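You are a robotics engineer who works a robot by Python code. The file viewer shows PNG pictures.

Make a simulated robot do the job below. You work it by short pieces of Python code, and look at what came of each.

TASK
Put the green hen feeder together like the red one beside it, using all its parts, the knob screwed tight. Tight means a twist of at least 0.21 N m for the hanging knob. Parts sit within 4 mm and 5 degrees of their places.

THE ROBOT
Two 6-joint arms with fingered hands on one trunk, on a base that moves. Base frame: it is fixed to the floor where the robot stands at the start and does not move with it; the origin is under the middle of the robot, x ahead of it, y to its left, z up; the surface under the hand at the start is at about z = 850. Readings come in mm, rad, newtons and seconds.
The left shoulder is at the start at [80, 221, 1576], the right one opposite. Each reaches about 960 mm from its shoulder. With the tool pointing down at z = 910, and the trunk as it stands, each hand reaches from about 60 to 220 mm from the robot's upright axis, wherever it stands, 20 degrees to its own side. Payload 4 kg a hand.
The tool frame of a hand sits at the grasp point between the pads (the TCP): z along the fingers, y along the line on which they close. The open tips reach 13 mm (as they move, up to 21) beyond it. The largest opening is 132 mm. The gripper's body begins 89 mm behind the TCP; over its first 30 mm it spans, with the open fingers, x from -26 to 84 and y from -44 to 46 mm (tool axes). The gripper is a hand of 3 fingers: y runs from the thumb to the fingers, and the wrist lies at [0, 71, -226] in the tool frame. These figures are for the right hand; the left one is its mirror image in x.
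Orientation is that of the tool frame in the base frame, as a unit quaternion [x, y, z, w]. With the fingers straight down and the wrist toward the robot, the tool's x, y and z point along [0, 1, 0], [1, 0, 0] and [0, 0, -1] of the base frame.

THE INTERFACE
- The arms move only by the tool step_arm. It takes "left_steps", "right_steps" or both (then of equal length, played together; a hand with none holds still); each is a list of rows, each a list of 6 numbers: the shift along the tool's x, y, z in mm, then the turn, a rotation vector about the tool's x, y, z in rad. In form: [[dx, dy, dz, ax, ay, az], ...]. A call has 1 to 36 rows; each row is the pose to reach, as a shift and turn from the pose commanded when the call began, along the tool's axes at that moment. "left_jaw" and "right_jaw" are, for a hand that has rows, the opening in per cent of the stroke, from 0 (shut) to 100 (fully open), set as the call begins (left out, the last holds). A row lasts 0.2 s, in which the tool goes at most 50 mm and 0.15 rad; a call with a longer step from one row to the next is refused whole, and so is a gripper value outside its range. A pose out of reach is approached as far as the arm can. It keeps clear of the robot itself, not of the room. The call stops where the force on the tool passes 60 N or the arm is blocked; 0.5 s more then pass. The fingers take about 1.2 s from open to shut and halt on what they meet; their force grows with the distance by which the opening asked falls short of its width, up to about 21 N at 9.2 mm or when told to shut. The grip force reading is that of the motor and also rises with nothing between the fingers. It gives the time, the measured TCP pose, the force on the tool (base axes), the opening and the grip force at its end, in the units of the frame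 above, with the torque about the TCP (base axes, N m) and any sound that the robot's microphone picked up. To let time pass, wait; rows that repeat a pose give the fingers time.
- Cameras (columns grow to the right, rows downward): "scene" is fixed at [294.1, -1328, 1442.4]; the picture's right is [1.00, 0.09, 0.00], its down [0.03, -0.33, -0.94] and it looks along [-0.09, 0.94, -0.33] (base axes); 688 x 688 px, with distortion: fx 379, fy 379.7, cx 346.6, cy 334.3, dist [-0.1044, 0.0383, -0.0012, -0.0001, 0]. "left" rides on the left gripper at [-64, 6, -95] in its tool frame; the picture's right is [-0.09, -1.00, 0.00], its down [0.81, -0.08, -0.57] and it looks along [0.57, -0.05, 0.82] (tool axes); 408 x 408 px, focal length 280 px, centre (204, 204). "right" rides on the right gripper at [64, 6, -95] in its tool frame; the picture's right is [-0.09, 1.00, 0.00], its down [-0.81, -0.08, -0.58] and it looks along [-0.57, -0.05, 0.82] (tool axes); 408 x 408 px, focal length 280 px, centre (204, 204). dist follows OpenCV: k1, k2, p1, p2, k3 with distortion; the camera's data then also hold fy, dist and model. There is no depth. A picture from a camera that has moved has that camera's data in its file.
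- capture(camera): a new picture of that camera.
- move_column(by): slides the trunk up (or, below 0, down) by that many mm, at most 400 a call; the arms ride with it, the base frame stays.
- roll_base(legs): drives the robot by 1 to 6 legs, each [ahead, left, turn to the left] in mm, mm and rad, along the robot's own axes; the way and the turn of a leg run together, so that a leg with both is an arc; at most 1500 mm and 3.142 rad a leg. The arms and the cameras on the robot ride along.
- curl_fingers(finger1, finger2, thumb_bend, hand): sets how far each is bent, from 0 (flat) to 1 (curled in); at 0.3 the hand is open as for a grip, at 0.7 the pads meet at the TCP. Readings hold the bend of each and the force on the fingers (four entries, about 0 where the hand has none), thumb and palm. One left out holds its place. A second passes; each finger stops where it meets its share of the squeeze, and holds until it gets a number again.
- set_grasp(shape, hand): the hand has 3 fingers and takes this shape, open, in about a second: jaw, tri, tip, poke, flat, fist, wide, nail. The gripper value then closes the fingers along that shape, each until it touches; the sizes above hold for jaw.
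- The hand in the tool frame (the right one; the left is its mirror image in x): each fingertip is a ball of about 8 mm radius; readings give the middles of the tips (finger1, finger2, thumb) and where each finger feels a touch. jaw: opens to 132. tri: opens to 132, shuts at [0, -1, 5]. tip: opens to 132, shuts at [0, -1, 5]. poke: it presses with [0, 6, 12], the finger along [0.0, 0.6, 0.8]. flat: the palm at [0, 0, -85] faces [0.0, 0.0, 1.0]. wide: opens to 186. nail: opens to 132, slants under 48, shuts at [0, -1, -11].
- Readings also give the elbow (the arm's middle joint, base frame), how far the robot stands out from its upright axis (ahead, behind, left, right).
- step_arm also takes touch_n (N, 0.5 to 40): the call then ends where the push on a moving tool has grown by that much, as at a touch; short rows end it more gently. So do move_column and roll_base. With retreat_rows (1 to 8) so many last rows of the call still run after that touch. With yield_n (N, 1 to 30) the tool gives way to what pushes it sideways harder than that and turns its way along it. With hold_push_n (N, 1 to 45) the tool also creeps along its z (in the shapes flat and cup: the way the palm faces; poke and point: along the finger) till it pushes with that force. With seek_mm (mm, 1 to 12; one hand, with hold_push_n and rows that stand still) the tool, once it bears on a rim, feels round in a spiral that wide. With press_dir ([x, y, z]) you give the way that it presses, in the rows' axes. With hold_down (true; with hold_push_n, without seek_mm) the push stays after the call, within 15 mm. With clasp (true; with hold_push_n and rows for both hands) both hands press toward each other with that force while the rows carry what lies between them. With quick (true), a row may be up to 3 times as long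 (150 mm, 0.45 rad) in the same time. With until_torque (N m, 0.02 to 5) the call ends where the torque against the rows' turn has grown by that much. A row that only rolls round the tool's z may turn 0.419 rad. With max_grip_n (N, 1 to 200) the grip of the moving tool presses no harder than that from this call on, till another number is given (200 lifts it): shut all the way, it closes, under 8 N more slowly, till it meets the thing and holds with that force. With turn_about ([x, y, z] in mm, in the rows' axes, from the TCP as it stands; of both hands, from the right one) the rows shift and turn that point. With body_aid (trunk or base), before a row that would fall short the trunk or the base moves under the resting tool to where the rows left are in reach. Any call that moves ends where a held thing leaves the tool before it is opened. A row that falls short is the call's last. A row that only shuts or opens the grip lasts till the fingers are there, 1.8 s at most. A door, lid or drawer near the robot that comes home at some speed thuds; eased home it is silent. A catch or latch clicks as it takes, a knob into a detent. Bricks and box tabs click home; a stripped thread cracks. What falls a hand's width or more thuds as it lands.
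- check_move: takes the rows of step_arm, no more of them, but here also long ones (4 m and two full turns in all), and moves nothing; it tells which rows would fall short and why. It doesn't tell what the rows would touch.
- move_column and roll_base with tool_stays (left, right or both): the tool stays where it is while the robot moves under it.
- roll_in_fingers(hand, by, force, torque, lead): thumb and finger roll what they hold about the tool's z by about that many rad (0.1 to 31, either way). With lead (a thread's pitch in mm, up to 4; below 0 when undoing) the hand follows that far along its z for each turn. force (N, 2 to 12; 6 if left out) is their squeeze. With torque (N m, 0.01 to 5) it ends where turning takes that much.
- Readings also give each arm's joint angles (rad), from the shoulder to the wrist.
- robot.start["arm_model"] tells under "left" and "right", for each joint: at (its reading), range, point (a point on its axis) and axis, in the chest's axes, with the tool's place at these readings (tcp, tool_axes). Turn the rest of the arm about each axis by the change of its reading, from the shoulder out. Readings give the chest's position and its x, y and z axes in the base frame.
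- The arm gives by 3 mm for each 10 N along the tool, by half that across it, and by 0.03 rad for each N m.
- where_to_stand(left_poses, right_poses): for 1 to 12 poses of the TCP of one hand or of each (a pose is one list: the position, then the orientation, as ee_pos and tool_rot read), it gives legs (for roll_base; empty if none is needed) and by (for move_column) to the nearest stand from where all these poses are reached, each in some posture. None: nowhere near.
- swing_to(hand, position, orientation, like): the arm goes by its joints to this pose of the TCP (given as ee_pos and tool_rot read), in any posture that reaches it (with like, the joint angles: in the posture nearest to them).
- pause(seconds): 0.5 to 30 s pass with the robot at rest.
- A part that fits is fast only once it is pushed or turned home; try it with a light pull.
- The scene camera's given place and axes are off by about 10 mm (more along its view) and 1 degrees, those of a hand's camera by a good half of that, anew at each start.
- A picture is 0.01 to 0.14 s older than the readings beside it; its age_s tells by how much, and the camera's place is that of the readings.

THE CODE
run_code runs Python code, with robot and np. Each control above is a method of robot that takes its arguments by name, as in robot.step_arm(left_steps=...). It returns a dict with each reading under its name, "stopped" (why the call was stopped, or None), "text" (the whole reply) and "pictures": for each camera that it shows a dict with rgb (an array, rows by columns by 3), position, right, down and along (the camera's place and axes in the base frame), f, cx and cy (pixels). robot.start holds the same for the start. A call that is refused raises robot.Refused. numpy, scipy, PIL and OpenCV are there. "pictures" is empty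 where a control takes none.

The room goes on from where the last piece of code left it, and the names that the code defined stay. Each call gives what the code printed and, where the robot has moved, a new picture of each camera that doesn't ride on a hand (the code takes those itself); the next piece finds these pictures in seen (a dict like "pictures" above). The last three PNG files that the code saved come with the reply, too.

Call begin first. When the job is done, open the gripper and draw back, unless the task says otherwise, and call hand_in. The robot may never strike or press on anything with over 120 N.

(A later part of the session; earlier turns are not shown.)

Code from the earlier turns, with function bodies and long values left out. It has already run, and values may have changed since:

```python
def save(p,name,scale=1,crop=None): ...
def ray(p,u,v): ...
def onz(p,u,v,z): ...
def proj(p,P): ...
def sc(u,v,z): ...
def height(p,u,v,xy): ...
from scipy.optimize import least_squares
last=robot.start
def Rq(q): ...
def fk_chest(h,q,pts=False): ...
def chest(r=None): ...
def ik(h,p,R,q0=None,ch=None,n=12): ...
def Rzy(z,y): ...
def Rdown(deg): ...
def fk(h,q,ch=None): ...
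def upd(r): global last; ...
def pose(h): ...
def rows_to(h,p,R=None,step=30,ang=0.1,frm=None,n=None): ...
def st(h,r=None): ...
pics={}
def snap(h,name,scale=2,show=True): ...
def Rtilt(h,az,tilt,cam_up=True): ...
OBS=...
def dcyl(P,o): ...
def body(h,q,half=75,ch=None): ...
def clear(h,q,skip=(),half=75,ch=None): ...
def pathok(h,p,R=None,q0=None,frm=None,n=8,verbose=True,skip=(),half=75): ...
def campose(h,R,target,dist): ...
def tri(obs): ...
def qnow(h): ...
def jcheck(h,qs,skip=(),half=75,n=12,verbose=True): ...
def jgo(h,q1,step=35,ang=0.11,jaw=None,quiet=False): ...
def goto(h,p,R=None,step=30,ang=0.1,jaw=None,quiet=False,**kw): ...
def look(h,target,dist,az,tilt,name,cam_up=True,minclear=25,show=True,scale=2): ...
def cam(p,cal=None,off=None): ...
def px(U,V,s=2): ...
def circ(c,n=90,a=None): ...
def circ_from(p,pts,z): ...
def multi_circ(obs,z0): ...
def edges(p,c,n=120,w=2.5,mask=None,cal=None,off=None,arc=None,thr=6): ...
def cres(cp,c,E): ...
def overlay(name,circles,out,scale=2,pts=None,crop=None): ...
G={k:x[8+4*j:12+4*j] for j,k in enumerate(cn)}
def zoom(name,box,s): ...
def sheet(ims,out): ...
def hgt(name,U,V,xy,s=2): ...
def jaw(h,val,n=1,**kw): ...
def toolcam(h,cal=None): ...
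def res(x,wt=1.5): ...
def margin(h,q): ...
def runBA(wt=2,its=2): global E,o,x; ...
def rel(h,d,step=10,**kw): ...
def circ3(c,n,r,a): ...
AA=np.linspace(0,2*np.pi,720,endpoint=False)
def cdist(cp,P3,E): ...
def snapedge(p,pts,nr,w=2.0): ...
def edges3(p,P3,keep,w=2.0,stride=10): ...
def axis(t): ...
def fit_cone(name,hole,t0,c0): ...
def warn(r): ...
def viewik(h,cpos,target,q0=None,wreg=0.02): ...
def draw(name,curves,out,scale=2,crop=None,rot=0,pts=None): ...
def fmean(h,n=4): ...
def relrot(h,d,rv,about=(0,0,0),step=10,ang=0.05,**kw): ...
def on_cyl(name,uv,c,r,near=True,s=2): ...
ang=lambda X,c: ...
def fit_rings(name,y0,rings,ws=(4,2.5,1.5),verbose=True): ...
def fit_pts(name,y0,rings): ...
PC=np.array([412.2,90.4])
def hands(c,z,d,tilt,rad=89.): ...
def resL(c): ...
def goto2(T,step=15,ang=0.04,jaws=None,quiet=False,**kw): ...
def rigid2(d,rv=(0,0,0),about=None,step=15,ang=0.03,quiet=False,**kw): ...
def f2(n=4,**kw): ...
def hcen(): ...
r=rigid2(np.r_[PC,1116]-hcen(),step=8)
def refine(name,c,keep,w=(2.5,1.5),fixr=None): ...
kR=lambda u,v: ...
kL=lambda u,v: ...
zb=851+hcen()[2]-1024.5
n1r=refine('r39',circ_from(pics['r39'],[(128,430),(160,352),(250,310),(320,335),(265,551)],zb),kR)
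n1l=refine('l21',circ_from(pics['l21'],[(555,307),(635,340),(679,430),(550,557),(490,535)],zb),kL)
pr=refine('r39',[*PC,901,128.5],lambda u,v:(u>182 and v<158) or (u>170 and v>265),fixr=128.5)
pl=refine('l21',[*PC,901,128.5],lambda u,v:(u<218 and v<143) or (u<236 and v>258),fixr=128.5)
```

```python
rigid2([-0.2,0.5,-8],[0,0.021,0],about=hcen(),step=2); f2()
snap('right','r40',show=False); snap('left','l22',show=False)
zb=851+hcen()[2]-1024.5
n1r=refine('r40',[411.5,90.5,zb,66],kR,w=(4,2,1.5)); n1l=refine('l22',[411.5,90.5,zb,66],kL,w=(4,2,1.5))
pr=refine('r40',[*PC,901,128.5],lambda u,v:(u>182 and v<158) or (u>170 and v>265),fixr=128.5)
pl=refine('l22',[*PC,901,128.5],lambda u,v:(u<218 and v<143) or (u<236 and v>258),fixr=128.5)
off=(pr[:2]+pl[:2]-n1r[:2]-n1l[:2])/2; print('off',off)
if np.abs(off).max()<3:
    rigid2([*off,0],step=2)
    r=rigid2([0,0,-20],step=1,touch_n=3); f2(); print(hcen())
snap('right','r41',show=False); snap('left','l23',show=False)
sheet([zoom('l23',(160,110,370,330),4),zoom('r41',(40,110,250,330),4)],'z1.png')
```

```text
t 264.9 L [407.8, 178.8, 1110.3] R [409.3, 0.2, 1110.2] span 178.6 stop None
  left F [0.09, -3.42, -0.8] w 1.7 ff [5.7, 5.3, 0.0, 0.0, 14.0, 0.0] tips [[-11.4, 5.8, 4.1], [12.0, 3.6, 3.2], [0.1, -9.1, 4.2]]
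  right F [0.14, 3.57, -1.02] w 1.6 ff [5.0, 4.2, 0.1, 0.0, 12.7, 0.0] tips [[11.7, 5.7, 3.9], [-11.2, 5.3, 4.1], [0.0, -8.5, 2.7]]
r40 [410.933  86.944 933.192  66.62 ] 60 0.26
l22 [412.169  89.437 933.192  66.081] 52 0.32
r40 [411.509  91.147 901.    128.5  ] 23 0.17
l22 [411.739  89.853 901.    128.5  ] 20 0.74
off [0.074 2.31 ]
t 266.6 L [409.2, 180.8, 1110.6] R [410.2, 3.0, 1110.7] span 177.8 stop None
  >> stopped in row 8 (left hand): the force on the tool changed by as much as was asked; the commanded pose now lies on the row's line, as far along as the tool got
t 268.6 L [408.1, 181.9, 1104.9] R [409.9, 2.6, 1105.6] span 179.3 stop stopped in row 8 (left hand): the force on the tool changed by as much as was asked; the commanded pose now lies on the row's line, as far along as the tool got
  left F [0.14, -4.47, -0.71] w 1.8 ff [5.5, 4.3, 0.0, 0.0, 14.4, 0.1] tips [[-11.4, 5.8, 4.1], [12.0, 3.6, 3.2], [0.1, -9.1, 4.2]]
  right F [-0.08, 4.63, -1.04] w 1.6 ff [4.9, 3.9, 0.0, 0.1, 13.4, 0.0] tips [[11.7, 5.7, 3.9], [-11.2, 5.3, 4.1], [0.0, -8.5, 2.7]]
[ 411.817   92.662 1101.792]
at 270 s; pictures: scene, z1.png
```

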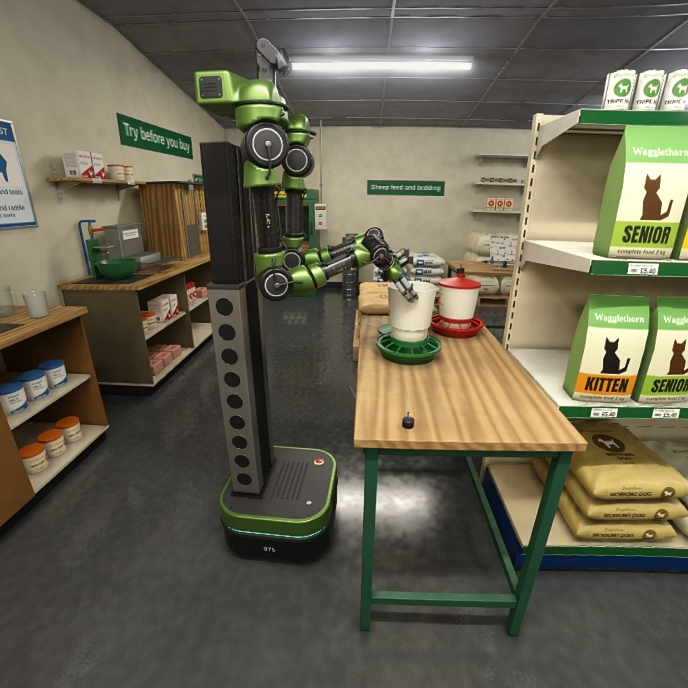

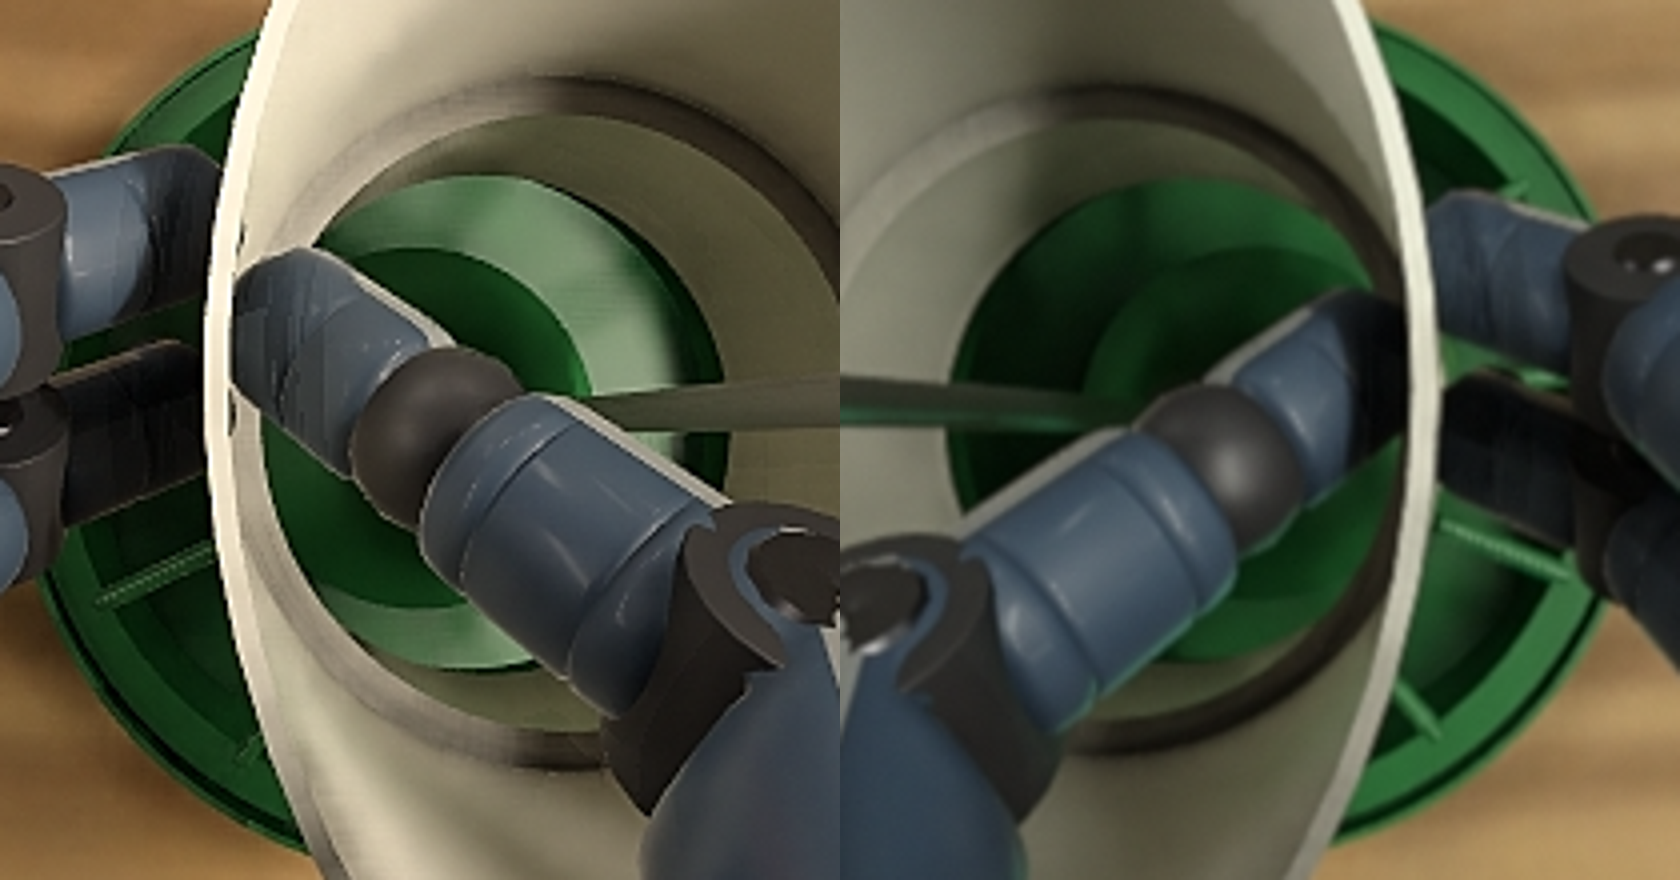

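```python
def centring(a,b):
    zb=851+hcen()[2]-1024.5
    n1r=refine(a,[411.5,90.5,zb,66],kR,w=(4,2,1.5)); n1l=refine(b,[411.5,90.5,zb,66],kL,w=(4,2,1.5))
    pr=refine(a,[*PC,901,128.5],lambda u,v:(u>182 and v<158) or (u>170 and v>265),fixr=128.5)
    pl=refine(b,[*PC,901,128.5],lambda u,v:(u<218 and v<143) or (u<236 and v>258),fixr=128.5)
    off=(pr[:2]+pl[:2]-n1r[:2]-n1l[:2])/2; print('off',off); return off
centring('r41','l23')
def fs(n=4):
    r=upd(robot.step_arm(left_steps=[[0]*6]*n,right_steps=[[0]*6]*n)); warn(r)
    a,b=np.array(r['left_mean force']),np.array(r['right_mean force']); print('   z',hcen().round(1),'L',a,'R',b,'sum',a+b); return a+b
for i in range(4):
    rigid2([0,0,-1.5],step=1,quiet=True); s=fs()
    if s[2]>0: break
```

```text
r41 [411.934  90.794 928.292  66.347] 60 0.36
l23 [412.008  91.65  928.292  66.079] 49 0.39
r41 [412.744  92.32  901.    128.5  ] 23 0.19
l23 [412.302  88.902 901.    128.5  ] 17 0.72
off [ 0.552 -0.611]
   z [ 411.9   92.  1101.5] L [ 0.   -6.68 -0.89] R [ 0.23  6.52 -0.86] sum [ 0.23 -0.16 -1.75]
   z [ 412.1   92.5 1099.7] L [ 0.14 -6.71 -0.57] R [-0.15  6.44 -0.91] sum [-0.01 -0.27 -1.48]
   z [ 412.7   92.7 1097.7] L [-0.1  -5.69 -0.78] R [-0.37  5.69 -1.  ] sum [-0.47  0.   -1.78]
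   z [ 412.7   92.5 1096.1] L [ 0.34 -6.65 -0.55] R [-0.43  6.57 -0.84] sum [-0.09 -0.08 -1.39]
at 276 s; pictures: scene
```

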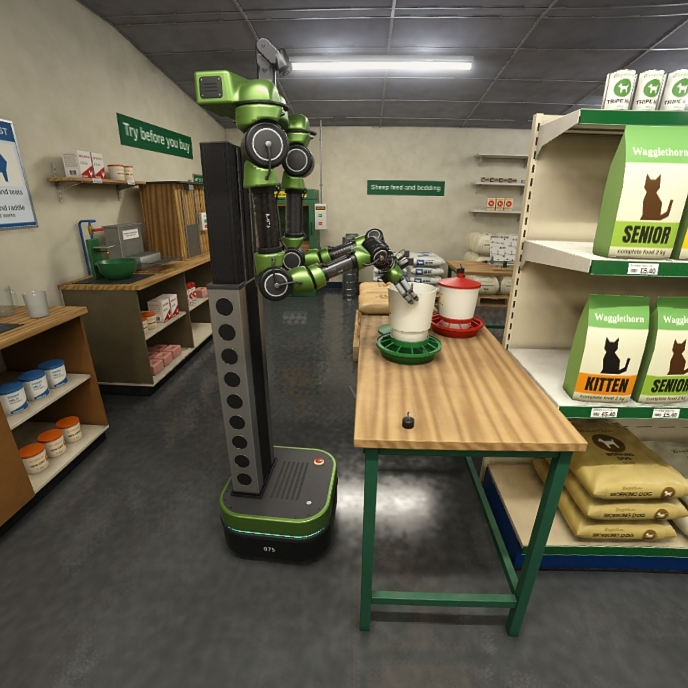

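```python
T={h:(pose(h)[0]+np.array([0,s*0.5,0]),pose(h)[1]) for h,s in [('left',-1),('right',1)]}
goto2(T,quiet=True); fs()
for i in range(22):
    dz=-4 if hcen()[2]>1063 else -1.5
    rigid2([0,0,dz],step=2,quiet=True); s=fs(3)
    if s[2]>0.3: break
snap('right','r42',show=False); snap('left','l24',show=False)
sheet([zoom('l24',(0,0,408,408),2),zoom('r42',(0,0,408,408),2)],'z1.png')
```

```text
z [ 412.1   92.9 1095.8] L [ 0.37 -4.24 -0.69] R [-0.55  4.11 -1.06] sum [-0.18 -0.13 -1.75]
   z [ 411.1   92.5 1092.1] L [ 0.14 -3.58 -0.88] R [-0.18  3.89 -1.1 ] sum [-0.04  0.31 -1.98]
   z [ 412.1   91.9 1088.4] L [ 0.24 -3.33 -0.57] R [-0.11  3.67 -1.36] sum [ 0.13  0.34 -1.93]
   z [ 412.6   92.5 1084.7] L [ 0.3  -3.91 -0.78] R [ 0.27  3.91 -1.34] sum [ 0.57  0.   -2.12]
   z [ 411.3   92.6 1080.3] L [-0.11 -3.67 -0.9 ] R [-0.19  3.63 -1.03] sum [-0.3  -0.04 -1.93]
   z [ 411.6   92.6 1075.7] L [ 0.27 -2.88 -0.85] R [-0.16  2.62 -1.03] sum [ 0.11 -0.26 -1.88]
   z [ 412.2   92.  1072.8] L [ 0.39 -2.87 -0.73] R [-0.26  3.34 -1.03] sum [ 0.13  0.47 -1.76]
   z [ 411.6   92.3 1068.3] L [ 0.3  -2.6  -0.93] R [-0.16  2.85 -0.84] sum [ 0.14  0.25 -1.77]
   z [ 412.1   93.  1064.6] L [ 0.37 -3.77 -0.77] R [-0.12  3.76 -1.16] sum [ 0.25 -0.01 -1.93]
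   z [ 412.    92.5 1061.3] L [ 0.02 -2.11 -0.93] R [-0.33  2.24 -0.73] sum [-0.31  0.13 -1.66]
   z [ 412.    91.7 1059.7] L [ 0.19 -3.01 -1.04] R [-0.17  2.76 -0.61] sum [ 0.02 -0.25 -1.65]
   z [ 412.5   92.7 1057. ] L [ 0.27 -2.76 -0.58] R [ 0.18  2.96 -1.04] sum [ 0.45  0.2  -1.62]
   z [ 413.    92.1 1055.9] L [ 0.1  -3.1  -1.01] R [-0.1   2.94 -1.24] sum [ 0.   -0.16 -2.25]
   z [ 412.8   92.8 1054.6] L [-0.11 -3.61 -1.01] R [-0.08  3.54 -1.06] sum [-0.19 -0.07 -2.07]
   z [ 412.2   92.3 1054.5] L [-0.18 -2.52  1.4 ] R [-0.31  3.13  0.2 ] sum [-0.49  0.61  1.6 ]
at 298 s; pictures: scene, z1.png
```

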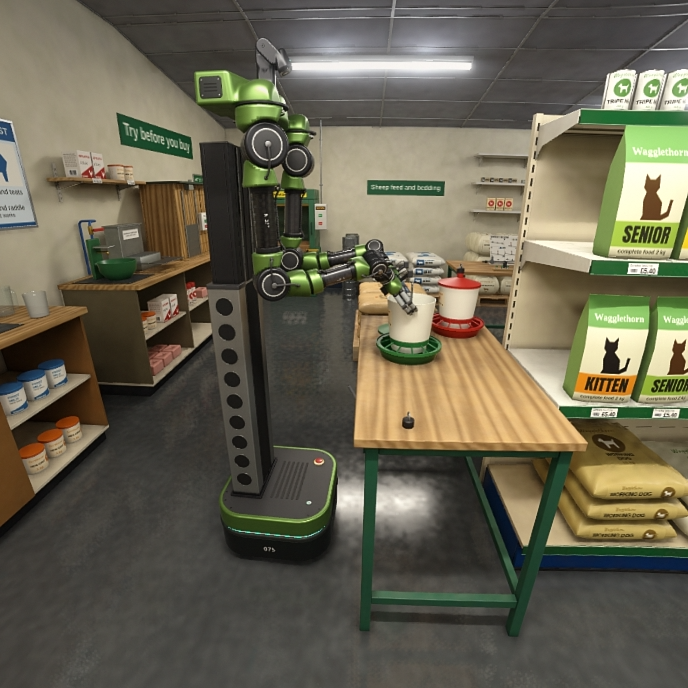

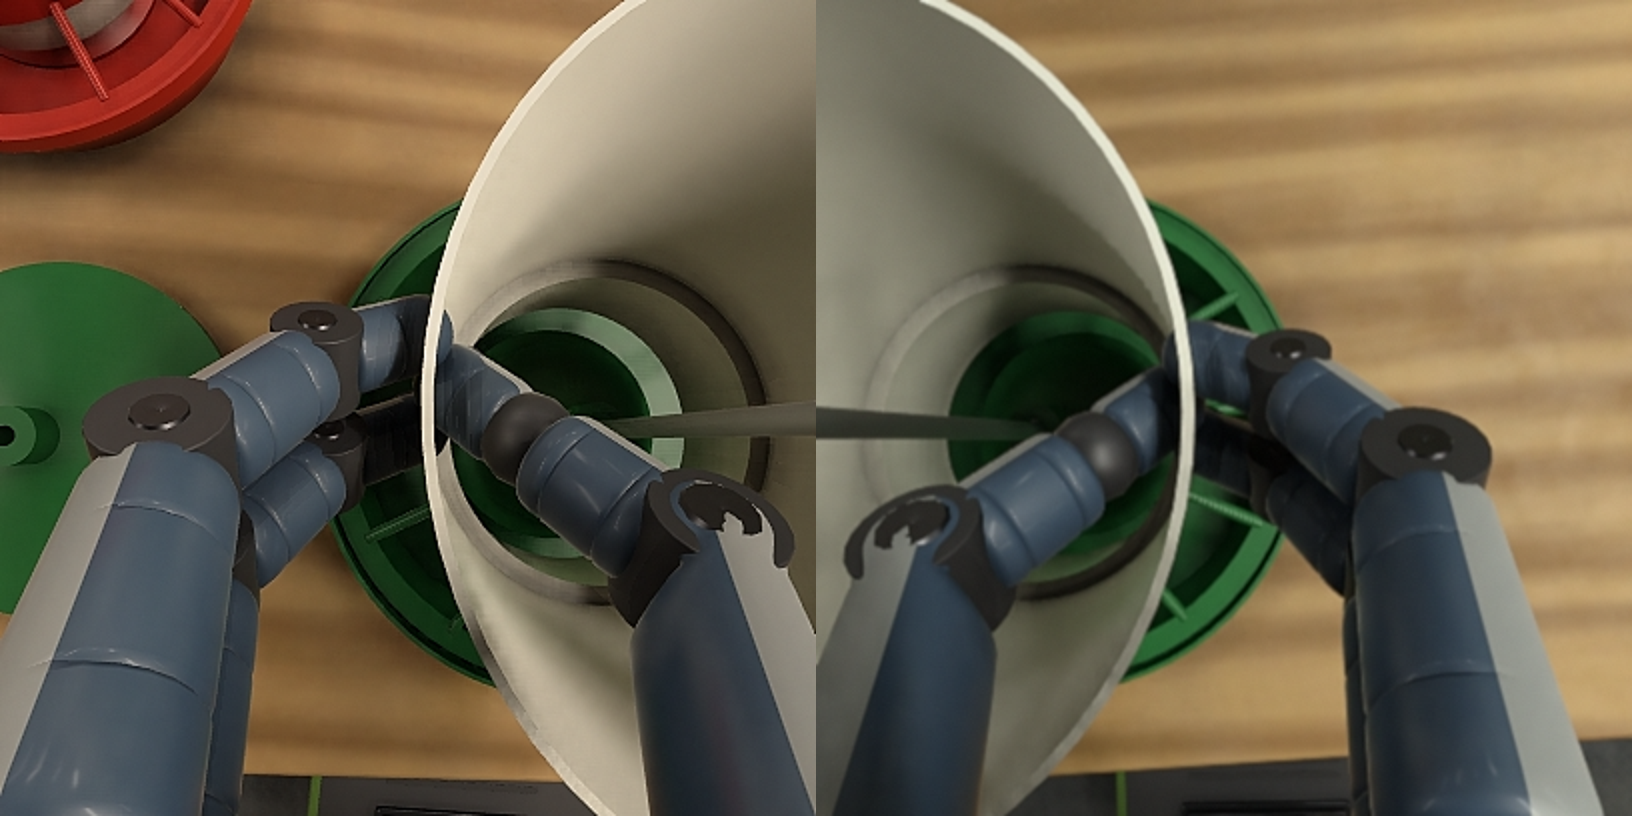

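```python
f2(4,left_jaw=30,right_jaw=30)
rigid2([0,0,50],step=6,touch_n=5)
T={h:(pose(h)[0]+np.array([0,s*20,90]),pose(h)[1]) for h,s in [('left',1),('right',-1)]}
goto2(T,jaws=100)
snap('right','r43'); snap('left','l25');
```

```text
left F [-0.31, -0.52, 0.35] w 38.9 ff [0.1, 0.0, 0.0, 0.0, 0.0, 0.0] tips [[-12.5, 27.6, 4.7], [11.9, 28.0, 4.3], [-0.1, -28.9, 3.8]]
  right F [0.08, 0.55, 0.24] w 39.3 ff [0.1, 0.1, 0.0, 0.0, 0.0, 0.1] tips [[12.0, 27.0, 5.1], [-11.4, 28.2, 5.7], [0.6, -28.8, 4.5]]
t 302.3 L [408.9, 182.1, 1107.6] R [410.0, 3.4, 1106.9] span 178.7 stop None
left t 304.2 pos [ 407.7  202.2 1196.2] z [ 0.628  0.019 -0.778] y [-0.025  1.     0.004] F [0.1, 0.2, 0.0] T [0.02, -0.02, -0.02] w 131.3 gf 0.0 stop None
right t 304.2 pos [ 411.   -16.8 1197.6] z [ 0.626  0.008 -0.779] y [ 0.015 -1.     0.001] F [-0.6, -0.2, -0.5] T [0.01, 0.02, 0.0] w 131.9 gf 0.1 stop None
at 304 s; pictures: scene, r43.png, l25.png
```

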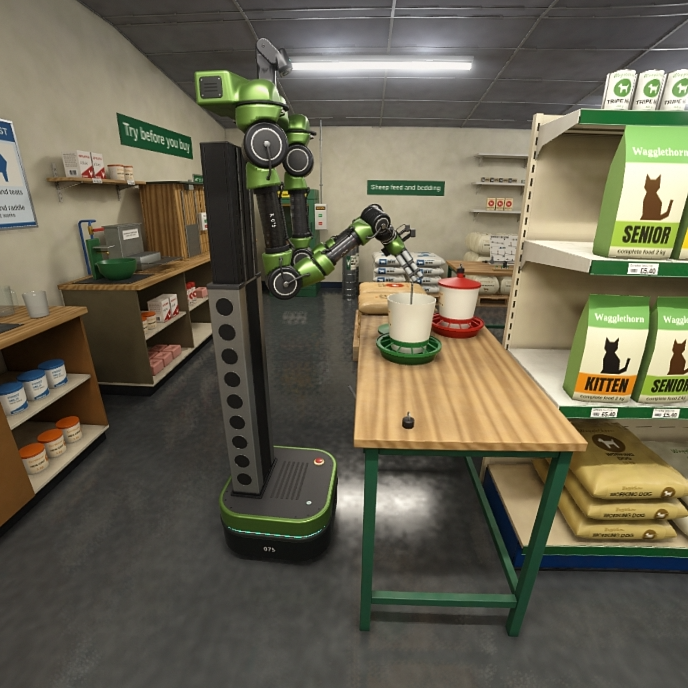

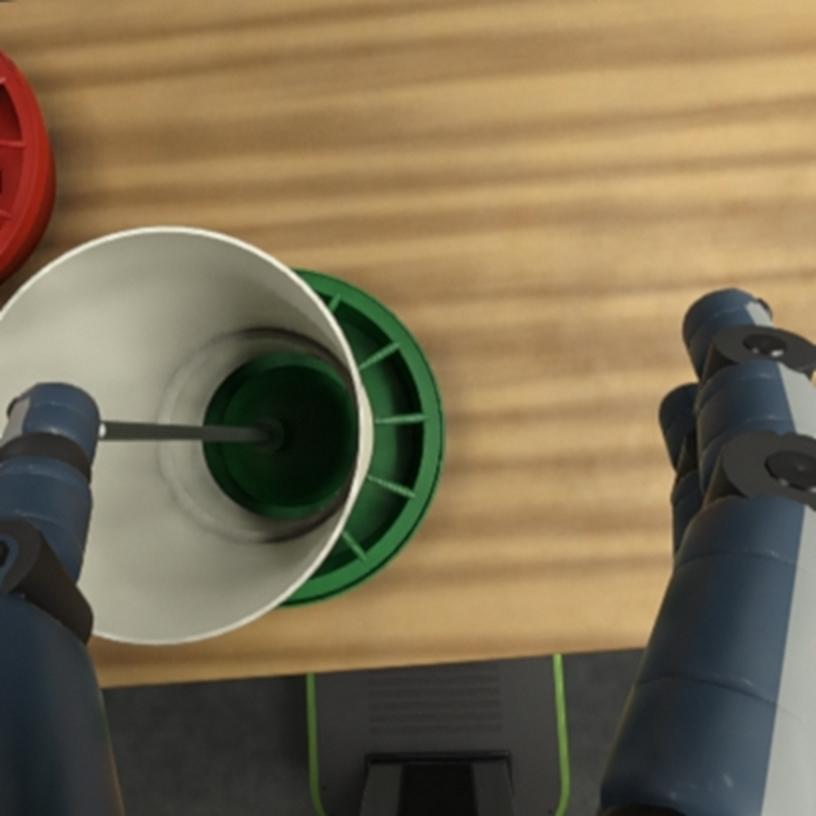

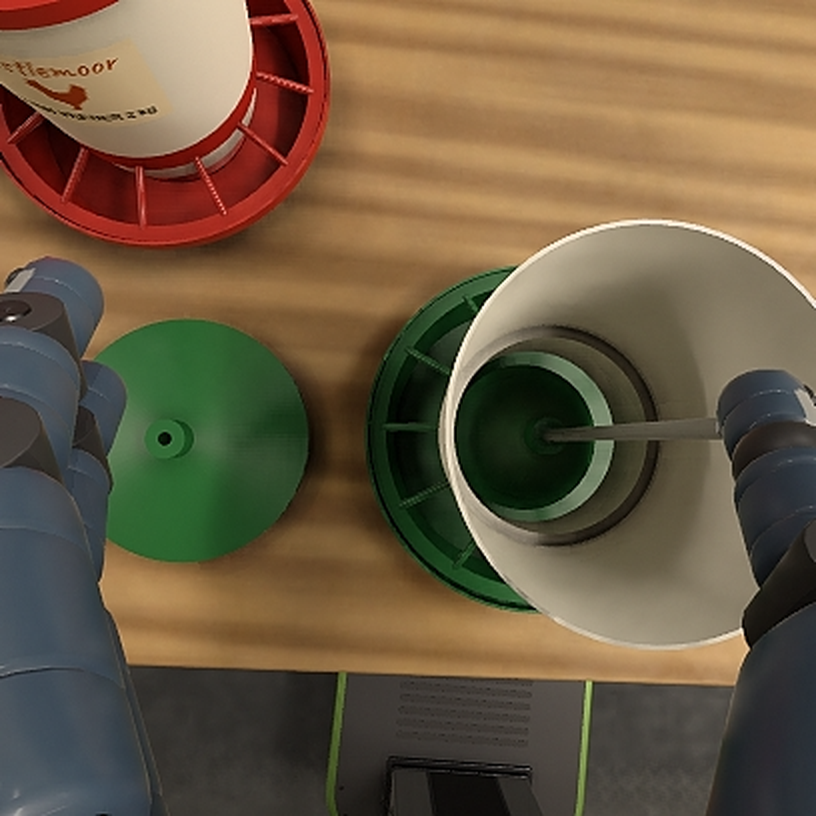

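```python
hr=refine('r43',circ_from(pics['r43'],[(160,227),(361,420),(150,644),(40,275),(300,290)],1079),lambda u,v:not(u<55 and v>180))
hl=refine('l25',circ_from(pics['l25'],[(650,219),(449,430),(660,649),(780,265),(500,295)],1079),lambda u,v:not(u>350 and v>175))
print('rod tip',onz(cam(pics['r43']),*px(97,430),1138),'lid hole',onz(cam(pics['l25']),*px(165,438),903),onz(cam(pics['l2']),*px(274,437),903),G['lidhole'])
OBS['hopper']=(*PC,93,850,1080); OBS['lid']=(382.5,357.6,97,850,885)
for yaw in [110,125,140,155]:
    q=np.array([0.4,0.2,0,1.3,0.6,-1.3,1.8]); print(yaw)
    for p in [(382.5,357.6,899),(382.5,340,1200),(412,91,1200),(412,91,1122)]:
        q,e=ik('left',np.array(p,float),Rdown(yaw),q0=q); print('   ',p,q,round(e,3),round(margin('left',q),2))
qro=viewik('right',np.array([440,-190,1090.]),[412,91,1130],q0=[0.6,0.1,0,1.6,1.2,-1.4,2.2]); jcheck('right',[qro])
```

```text
r43 [ 411.648   93.708 1079.      91.64 ] 70 0.59
l25 [ 413.307   92.847 1079.      90.816] 73 0.51
rod tip [ 411.55    82.446 1138.   ] lid hole [384.527 357.865 903.   ] [383.571 359.753 903.   ] [382.513 357.905 903.157]
110
    (382.5, 357.6, 899) [ 0.476  0.202  0.     1.221  0.691 -1.539  1.381] 0.0 0.47
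    (382.5, 340, 1200) [ 0.445  0.249  0.     2.019  0.846 -2.007  2.01 ] 0.156 0.0
    (412, 91, 1200) [-0.146  0.308  0.     1.99   0.63  -1.857  2.389] 0.0 0.15
    (412, 91, 1122) [-0.146  0.205  0.     1.877  0.605 -1.681  2.262] 0.0 0.33
125
    (382.5, 357.6, 899) [ 0.476  0.147  0.     1.293  0.704 -1.384  1.591] 0.0 0.62
    (382.5, 340, 1200) [ 0.439  0.276  0.     2.033  0.777 -2.007  2.201] 0.016 0.0
    (412, 91, 1200) [-0.172  0.275  0.     2.04   0.482 -1.758  2.584] 0.0 0.25
    (412, 91, 1122) [-0.172  0.169  0.     1.926  0.473 -1.563  2.483] 0.0 0.44
140
    (382.5, 357.6, 899) [ 0.464  0.096  0.     1.357  0.678 -1.22   1.817] 0.0 0.79
    (382.5, 340, 1200) [ 0.424  0.244  0.     2.086  0.658 -1.903  2.38 ] 0.0 0.1
    (412, 91, 1200) [-0.208  0.251  0.     2.076  0.309 -1.685  2.792] 0.0 0.21
    (412, 91, 1122) [-0.208  0.142  0.     1.961  0.308 -1.473  2.724] 0.0 0.28
155
    (382.5, 357.6, 899) [ 0.44   0.052  0.     1.409  0.601 -1.056  2.073] 0.0 0.93
    (382.5, 340, 1200) [ 0.398  0.211  0.     2.135  0.51  -1.801  2.568] 0.0 0.21
    (412, 91, 1200) [-0.25   0.237  0.     2.096  0.122 -1.644  3.002] 0.008 0.0
    (412, 91, 1122) [-0.252  0.127  0.     1.98   0.119 -1.421  2.983] 0.0 0.02
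q [ 0.17  -0.002  0.     1.583  1.55  -1.003  2.499] campos err [ 0. -0.  0.] dir err 6.590174908135286e-05 tcp [ 430.  -77. 1105.]
jclear (28, 'rod')
at 304 s; pictures: none, as the robot has not moved
```

```python
P,R=pose('right'); pathok('right',P+[10,-110,0],R); goto('right',P+[10,-110,0],R)
qro=viewik('right',np.array([440,-215,1092.]),[412,91,1130],q0=[0.6,0.1,0,1.6,1.2,-1.4,2.2]); cl=jcheck('right',[qro])
if cl[0]>30: jgo('right',qro)
Rl=Rdown(135)
w,q,cl=pathok('left',[382,350,1120],Rl)
if w<0.01 and cl[0]>25:
    goto('left',[382,350,1120],Rl,jaw=45)
    w,q,cl=pathok('left',[383,358,960],Rl,half=50)
    if w<0.01 and cl[0]>20: goto('left',[383,358,960],Rl)
snap('left','l26',show=False); snap('right','r44')
overlay('l26',[G['lid'],[382.5,357.9,903,15],[382.5,357.9,883.5,15]],'o1.png')
```

```text
path err 0.0 jump 0.04 clear (58, 'rod') q [-0.069 -0.034  0.     2.256  0.664 -1.527  1.588]
right t 305.6 pos [ 420.8 -128.  1196.3] z [ 0.626  0.01  -0.779] y [ 0.013 -1.    -0.002] F [0.0, -0.3, 0.9] T [0.03, -0.01, 0.01] w 131.9 gf 0.1 stop None
q [ 0.229  0.     0.     1.586  1.546 -1.052  2.482] campos err [ 0. -0.  0.] dir err 5.8667986912200874e-05 tcp [ 431. -101. 1105.]
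jclear (72, 'hopper')
right t 309.8 pos [ 431.4 -100.4 1105.3] z [ 0.148  0.895 -0.421] y [-0.88  -0.075 -0.469] F [0.0, -0.8, 0.5] T [-0.01, -0.01, -0.06] w 131.9 gf 0.0 stop None
  q [ 0.229  0.003  0.     1.585  1.538 -1.052  2.489] want [ 0.229  0.     0.     1.586  1.546 -1.052  2.482]
path err 0.0 jump 0.1 clear (58, 'rod') q [ 0.456  0.153  0.     1.94   0.669 -1.775  2.151]
left t 312.6 pos [ 384.9  352.6 1120.4] z [ 0.  0. -1.] y [-0.706  0.708  0.   ] F [-0.5, 0.6, -0.2] T [0.0, -0.01, -0.01] w 58.9 gf 0.0 stop None
path err 0.0 jump 0.06 clear (58, 'lid') q [ 0.468  0.089  0.     1.545  0.665 -1.419  1.859]
left t 314.3 pos [383.4 356.3 961.2] z [-0.001  0.002 -1.   ] y [-0.704  0.71   0.002] F [0.4, -0.3, -0.4] T [-0.01, 0.01, 0.0] w 58.9 gf 0.1 stop None
at 314 s; pictures: scene, r44.png, o1.png
```

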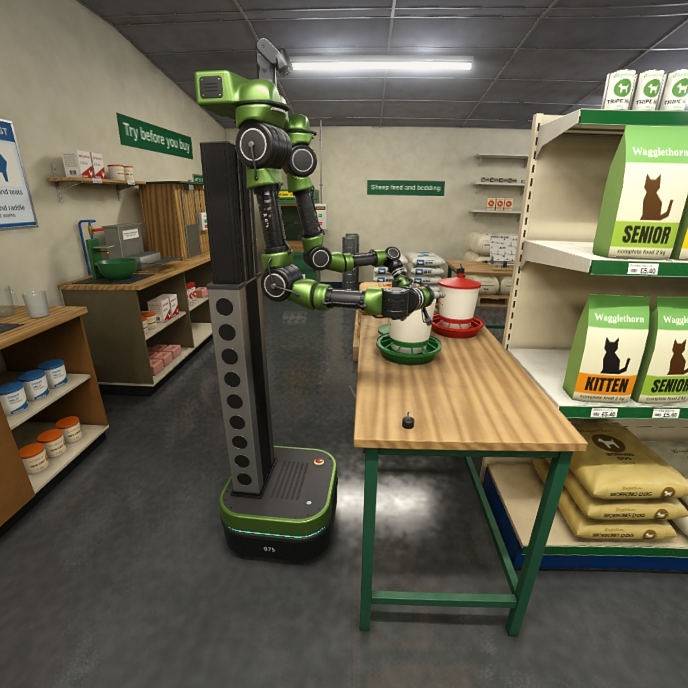

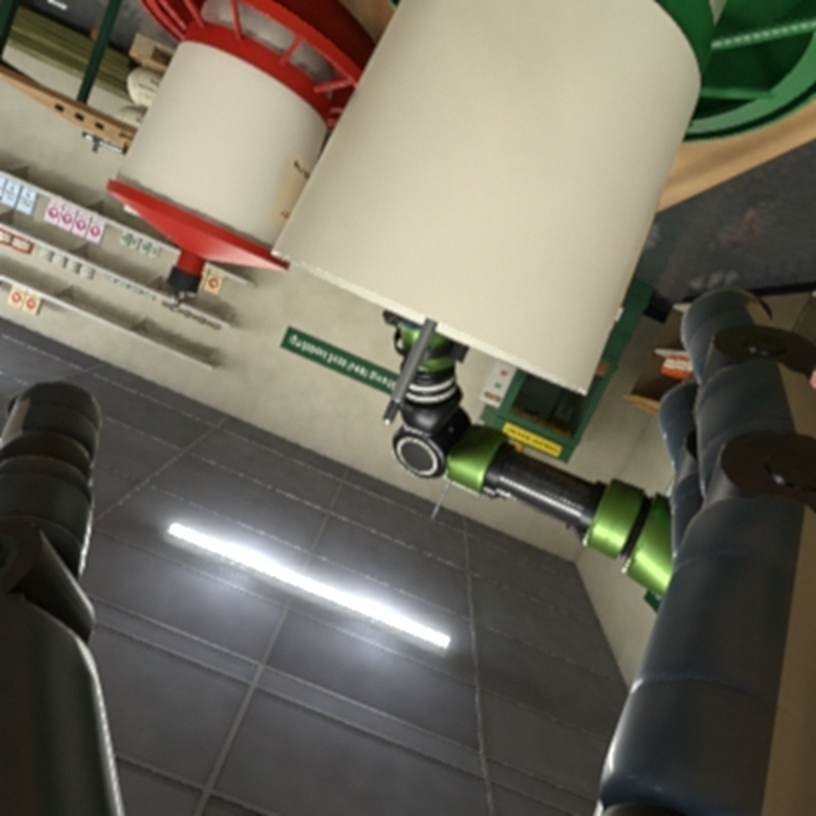

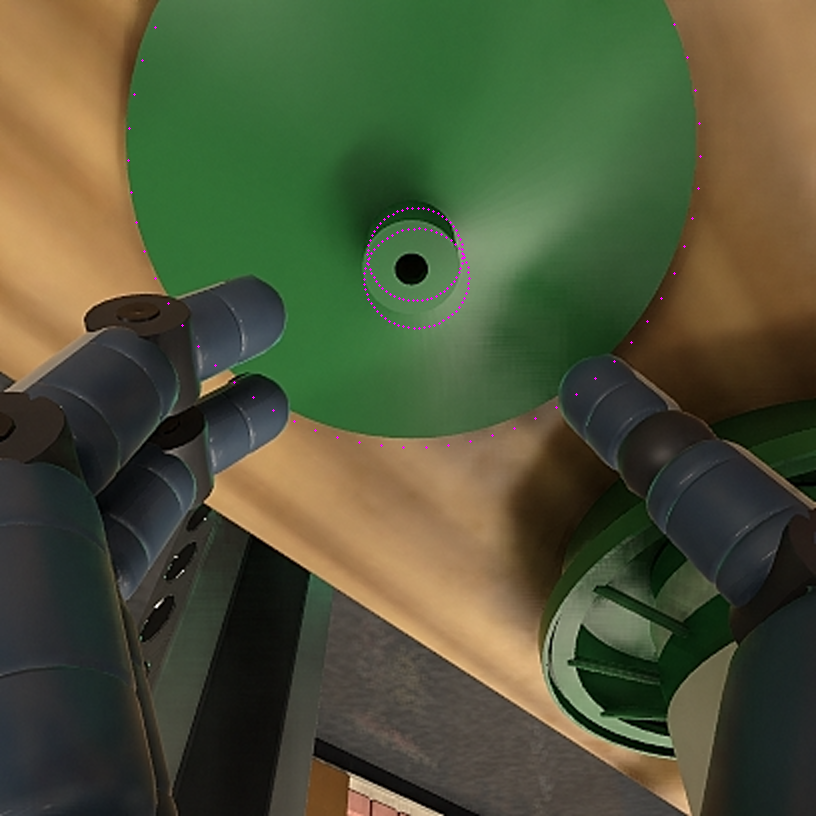

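```python
print(tri([(cam(pics['l2']),*px(274,437)),(cam(pics['l3']),*px(279,516)),(cam(pics['l25']),*px(165,438)),(cam(pics['l26']),*px(411.5,269))]))
print(refine('l26',[384,359,861,95.6],lambda u,v:v<128 or (150<u<270),w=(5,2,1.5)))
goto('left',[383.3,358.8,903],Rl,step=8)
snap('left','l27',show=False)
ft=np.array(last['left_fingertips']); P,R=pose('left')
overlay('l27',[G['lid'],[382.5,357.9,903,15],[382.5,357.9,883.5,15]],'o1.png',pts=P+ft@R.T)
```

```text
(array([383.813, 359.963, 899.423]), [0.4, 0.3, 1.0, 1.1])
l26 [384.098 360.98  861.     94.251] 54 0.22
[384.098 360.98  861.     94.251]
left t 316.4 pos [383.9 357.7 901.8] z [ 0.     0.004 -1.   ] y [-0.706  0.708  0.003] F [0.2, 0.1, -0.4] T [0.01, 0.0, -0.05] w 58.9 gf 0.0 stop None
at 316 s; pictures: scene, o1.png
```

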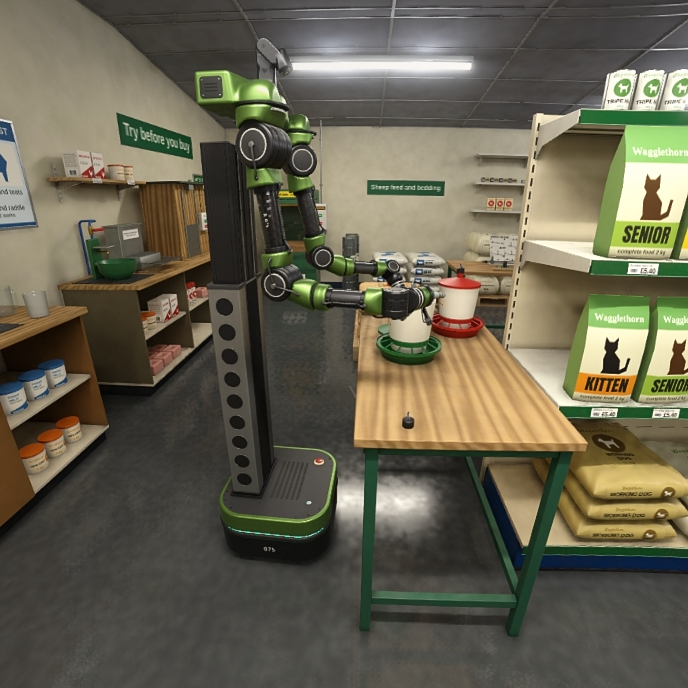

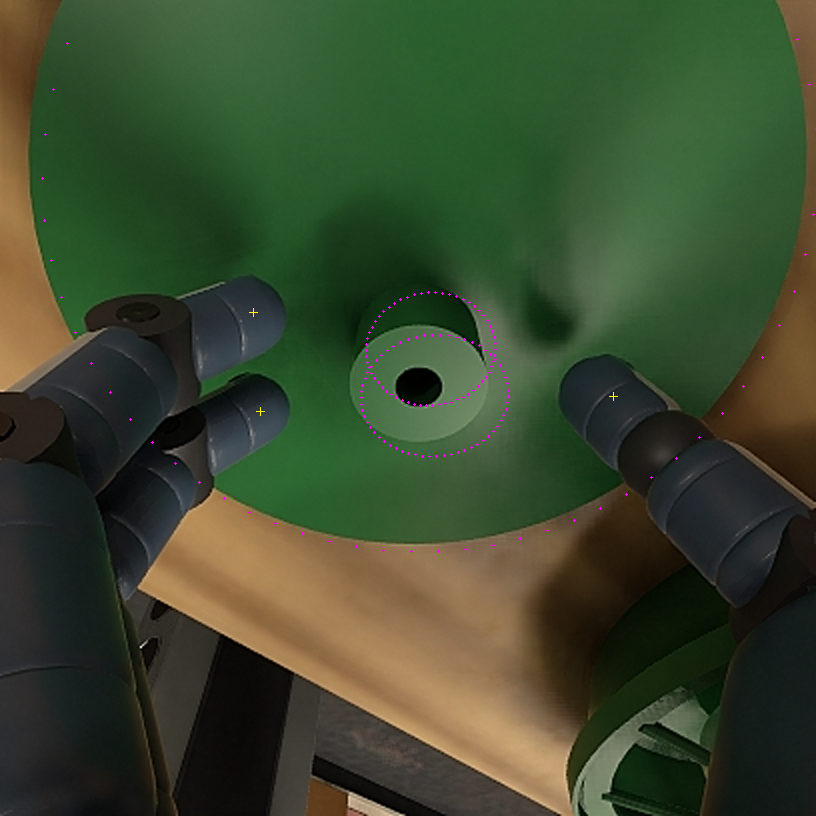

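```python
X,e=tri([(cam(pics['l2']),*px(274,437)),(cam(pics['l3']),*px(279,516)),(cam(pics['l25']),*px(165,438)),(cam(pics['l26']),*px(411.5,269)),(cam(pics['l27']),*px(418.5,387))]); print(X,e)
for z in [899,901,903]:
    c=circ_from(pics['l27'],[(350,383),(487,384),(418,325),(418,441)],z); P,R=pose('left'); print(c, toolcam('left') and R.T@(c[:3]-P))
tc=toolcam('left'); print('in tool',[onz(tc,*px(418.5,387),z) for z in [0,2,4]])
```

```text
[383.197 360.162 900.327] [0.6, 0.6, 1.8, 0.5, 2.4]
[380.38  360.292 899.     14.39 ] [0.671 4.313 2.81 ]
[381.161 361.348 901.     14.096] [-0.634  4.514  0.815]
[381.942 362.403 903.     13.802] [-1.939  4.716 -1.18 ]
in tool [array([-1.516,  3.112,  0.   ]), array([-0.214,  2.912,  2.   ]), array([1.088, 2.713, 4.   ])]
at 316 s; pictures: none, as the robot has not moved
```

```python
P,R=pose('left'); rel('left',R@np.array([-0.4,2.2,4.8]),step=2)
jaw('left',0,n=5,max_grip_n=12); print(last.get('left_touch'),last['left_mean force'])
snap('left','l28',show=False)
rel('left',[0,0,25],step=5); fmean('left'); print(last.get('left_touch'))
snap('left','l29',show=False)
sheet([zoom('l28',(0,0,408,300),2),zoom('l29',(0,0,408,300),2)],'z1.png')
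```

```text
left t 317.3 pos [381.7 359.3 896.9] z [ 0.     0.004 -1.   ] y [-0.704  0.71   0.003] F [0.6, -0.3, 0.5] T [-0.03, 0.0, -0.01] w 58.9 gf 0.1 stop None
left w 19.1 gf 12.6 tips [[-11.1, 17.3, 4.8], [11.8, 11.3, 5.4], [0.0, -19.2, 4.1]] ff [9.9, 4.0, 0.1, 0.1, 11.2, 0.0] bend [0.64, 0.68, 0.63]
[[-6.8, 15.5, 10.6], [7.2, 9.0, 4.1], [0.4, -14.2, 4.1]] [-0.11, -0.23, 1.07]
left t 322.0 pos [382.1 358.8 921. ] z [ 0.002  0.001 -1.   ] y [-0.706  0.708 -0.001] F [-0.8, -0.3, -0.3] T [-0.04, 0.03, 0.01] w 19.3 gf 12.0 stop None
left Fmean [-0.13, -0.01, -0.94] T [0.06, -0.01, -0.01] w 19.3 ff [7.2, 5.0, 0.0, 0.1, 11.1, 0.0]
[[-8.1, 13.3, 5.5], [7.0, 8.7, 4.9], [0.2, -13.6, 3.7]]
at 323 s; pictures: scene, z1.png
```

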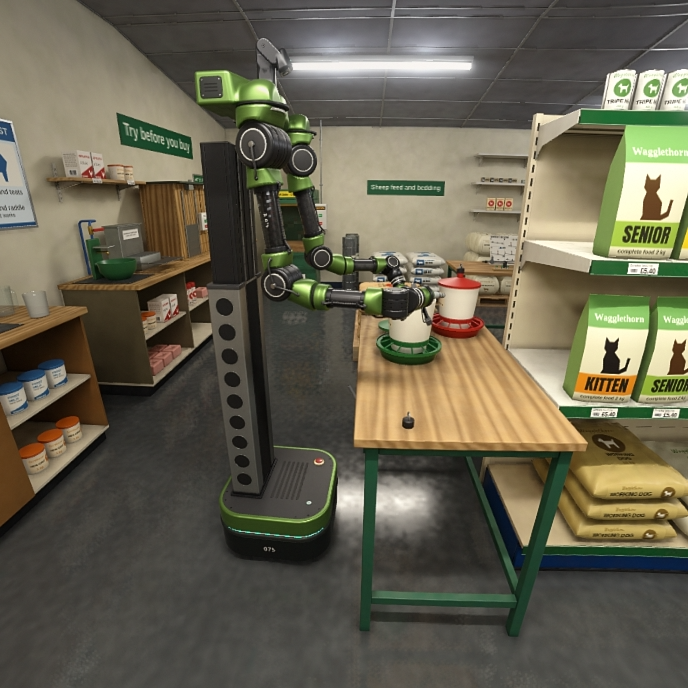

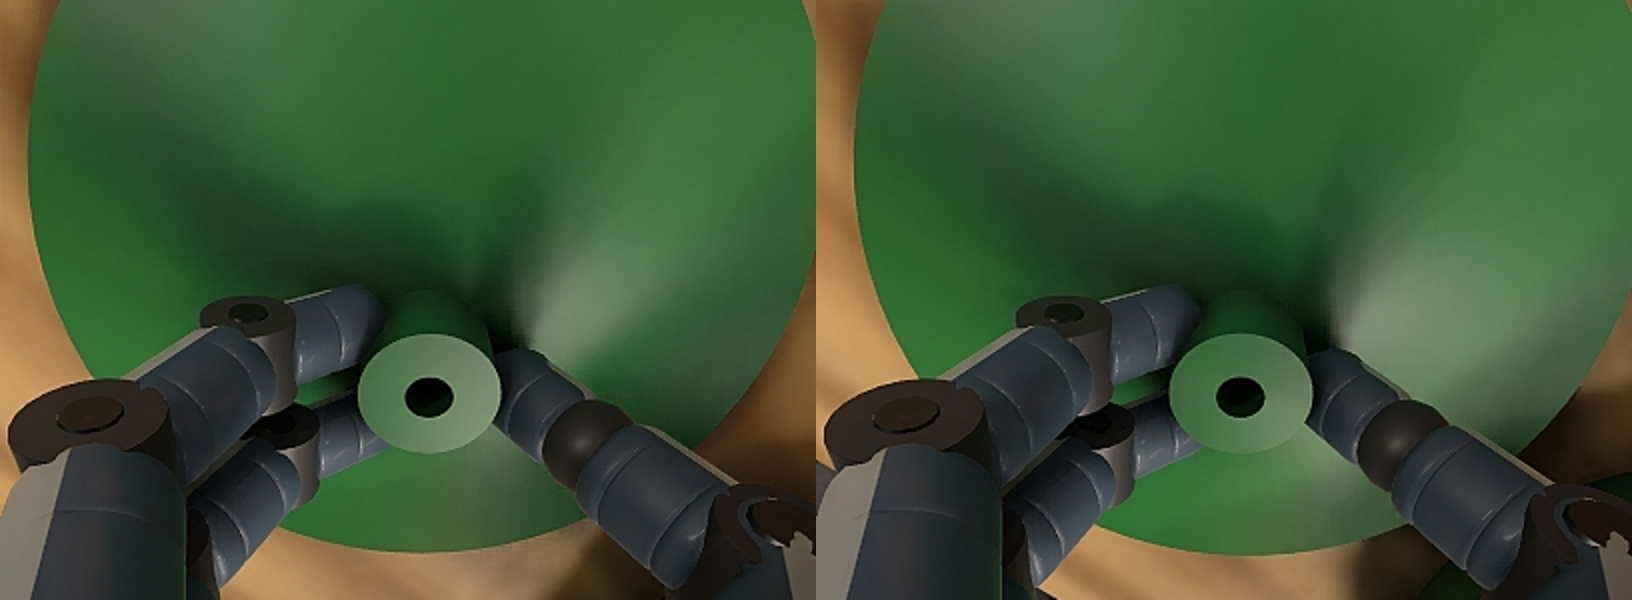

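```python
del OBS['lid']
def lidpose(name,hole,y0=None,verbose=True):
    p=pics[name]; cp=cam(p); y=np.r_[p['tp']+p['tR']@np.array([-1.5,0.5,-3.5]),0,0] if y0 is None else np.array(y0)
    for w in [8,4,2]:
        n=axis(y[3:]); Eb=edges3(p,circ3(y[:3]-39.5*n,n,95,AA),lambda u,v:v<185 or (150<u<280) or (u>352 and v<220),w,8)
        Et=edges3(p,circ3(y[:3],n,14.2,AA),lambda u,v:True,min(w,4),20)
        def f(y):
            n=axis(y[3:]); return np.r_[cdist(cp,circ3(y[:3]-39.5*n,n,95,AA),Eb),cdist(cp,circ3(y[:3],n,14.2,AA),Et)*0.7,(proj(cp,y[:3])[0]-px(*hole))*3]
        o=least_squares(f,y,loss='soft_l1',f_scale=0.5,x_scale=[1,1,1,.01,.01]); y=o.x
    if verbose: print(name,'top',y[:3],'tilt deg',np.degrees(y[3:]),'rms',round(np.sqrt(np.mean(o.fun**2)),2),len(Eb),len(Et),'tool',p['tR'].T@(y[:3]-p['tp']))
    return y
lidpose('l28',(429,397.5)); lidpose('l29',(425,397))
Rl2=Rdown(130)
for p_,R_ in [([378,335,1110],Rl),([400,260,1203],Rl2),([440,190,1203],Rl2)]:
    w,q,cl=pathok('left',p_,R_,half=45); assert w<0.005
    goto('left',p_,R_,step=20)
snap('left','l30'); snap('right','r45');
```

```text
l28 top [382.065 361.681 899.366] tilt deg [-0.73  -0.222] rms 0.35 36 36 tool [-1.797  1.575 -0.858]
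l29 top [381.259 363.204 924.132] tilt deg [-2.006  1.613] rms 0.35 35 35 tool [-2.237  3.71  -2.931]
path err 0.0 jump 0.08 clear (78, 'table') q [ 0.423  0.117  0.     1.95   0.654 -1.737  2.158]
left t 325.4 pos [ 376.8  335.2 1108.9] z [ 0.002  0.001 -1.   ] y [-0.706  0.708 -0.001] F [-0.6, -0.2, -1.2] T [0.02, 0.0, -0.03] w 19.3 gf 12.3 stop None
path err 0.0 jump 0.03 clear (96, 'hopper') q [ 0.235  0.249  0.     2.083  0.652 -1.898  2.391]
left t 327.4 pos [ 402.5  260.8 1205.1] z [-0.001 -0.003 -1.   ] y [-0.646  0.763 -0.001] F [-0.1, -0.5, -1.2] T [-0.02, -0.01, 0.04] w 19.3 gf 11.9 stop None
path err 0.0 jump 0.02 clear (90, 'rod') q [ 0.057  0.313  0.     1.989  0.557 -1.799  2.485]
left t 329.3 pos [ 439.1  191.  1203.5] z [ 0.001 -0.004 -1.   ] y [-0.645  0.765 -0.004] F [-1.2, 0.7, -1.1] T [-0.03, 0.01, 0.03] w 18.6 gf 11.7 stop None
at 329 s; pictures: scene, l30.png, r45.png
```

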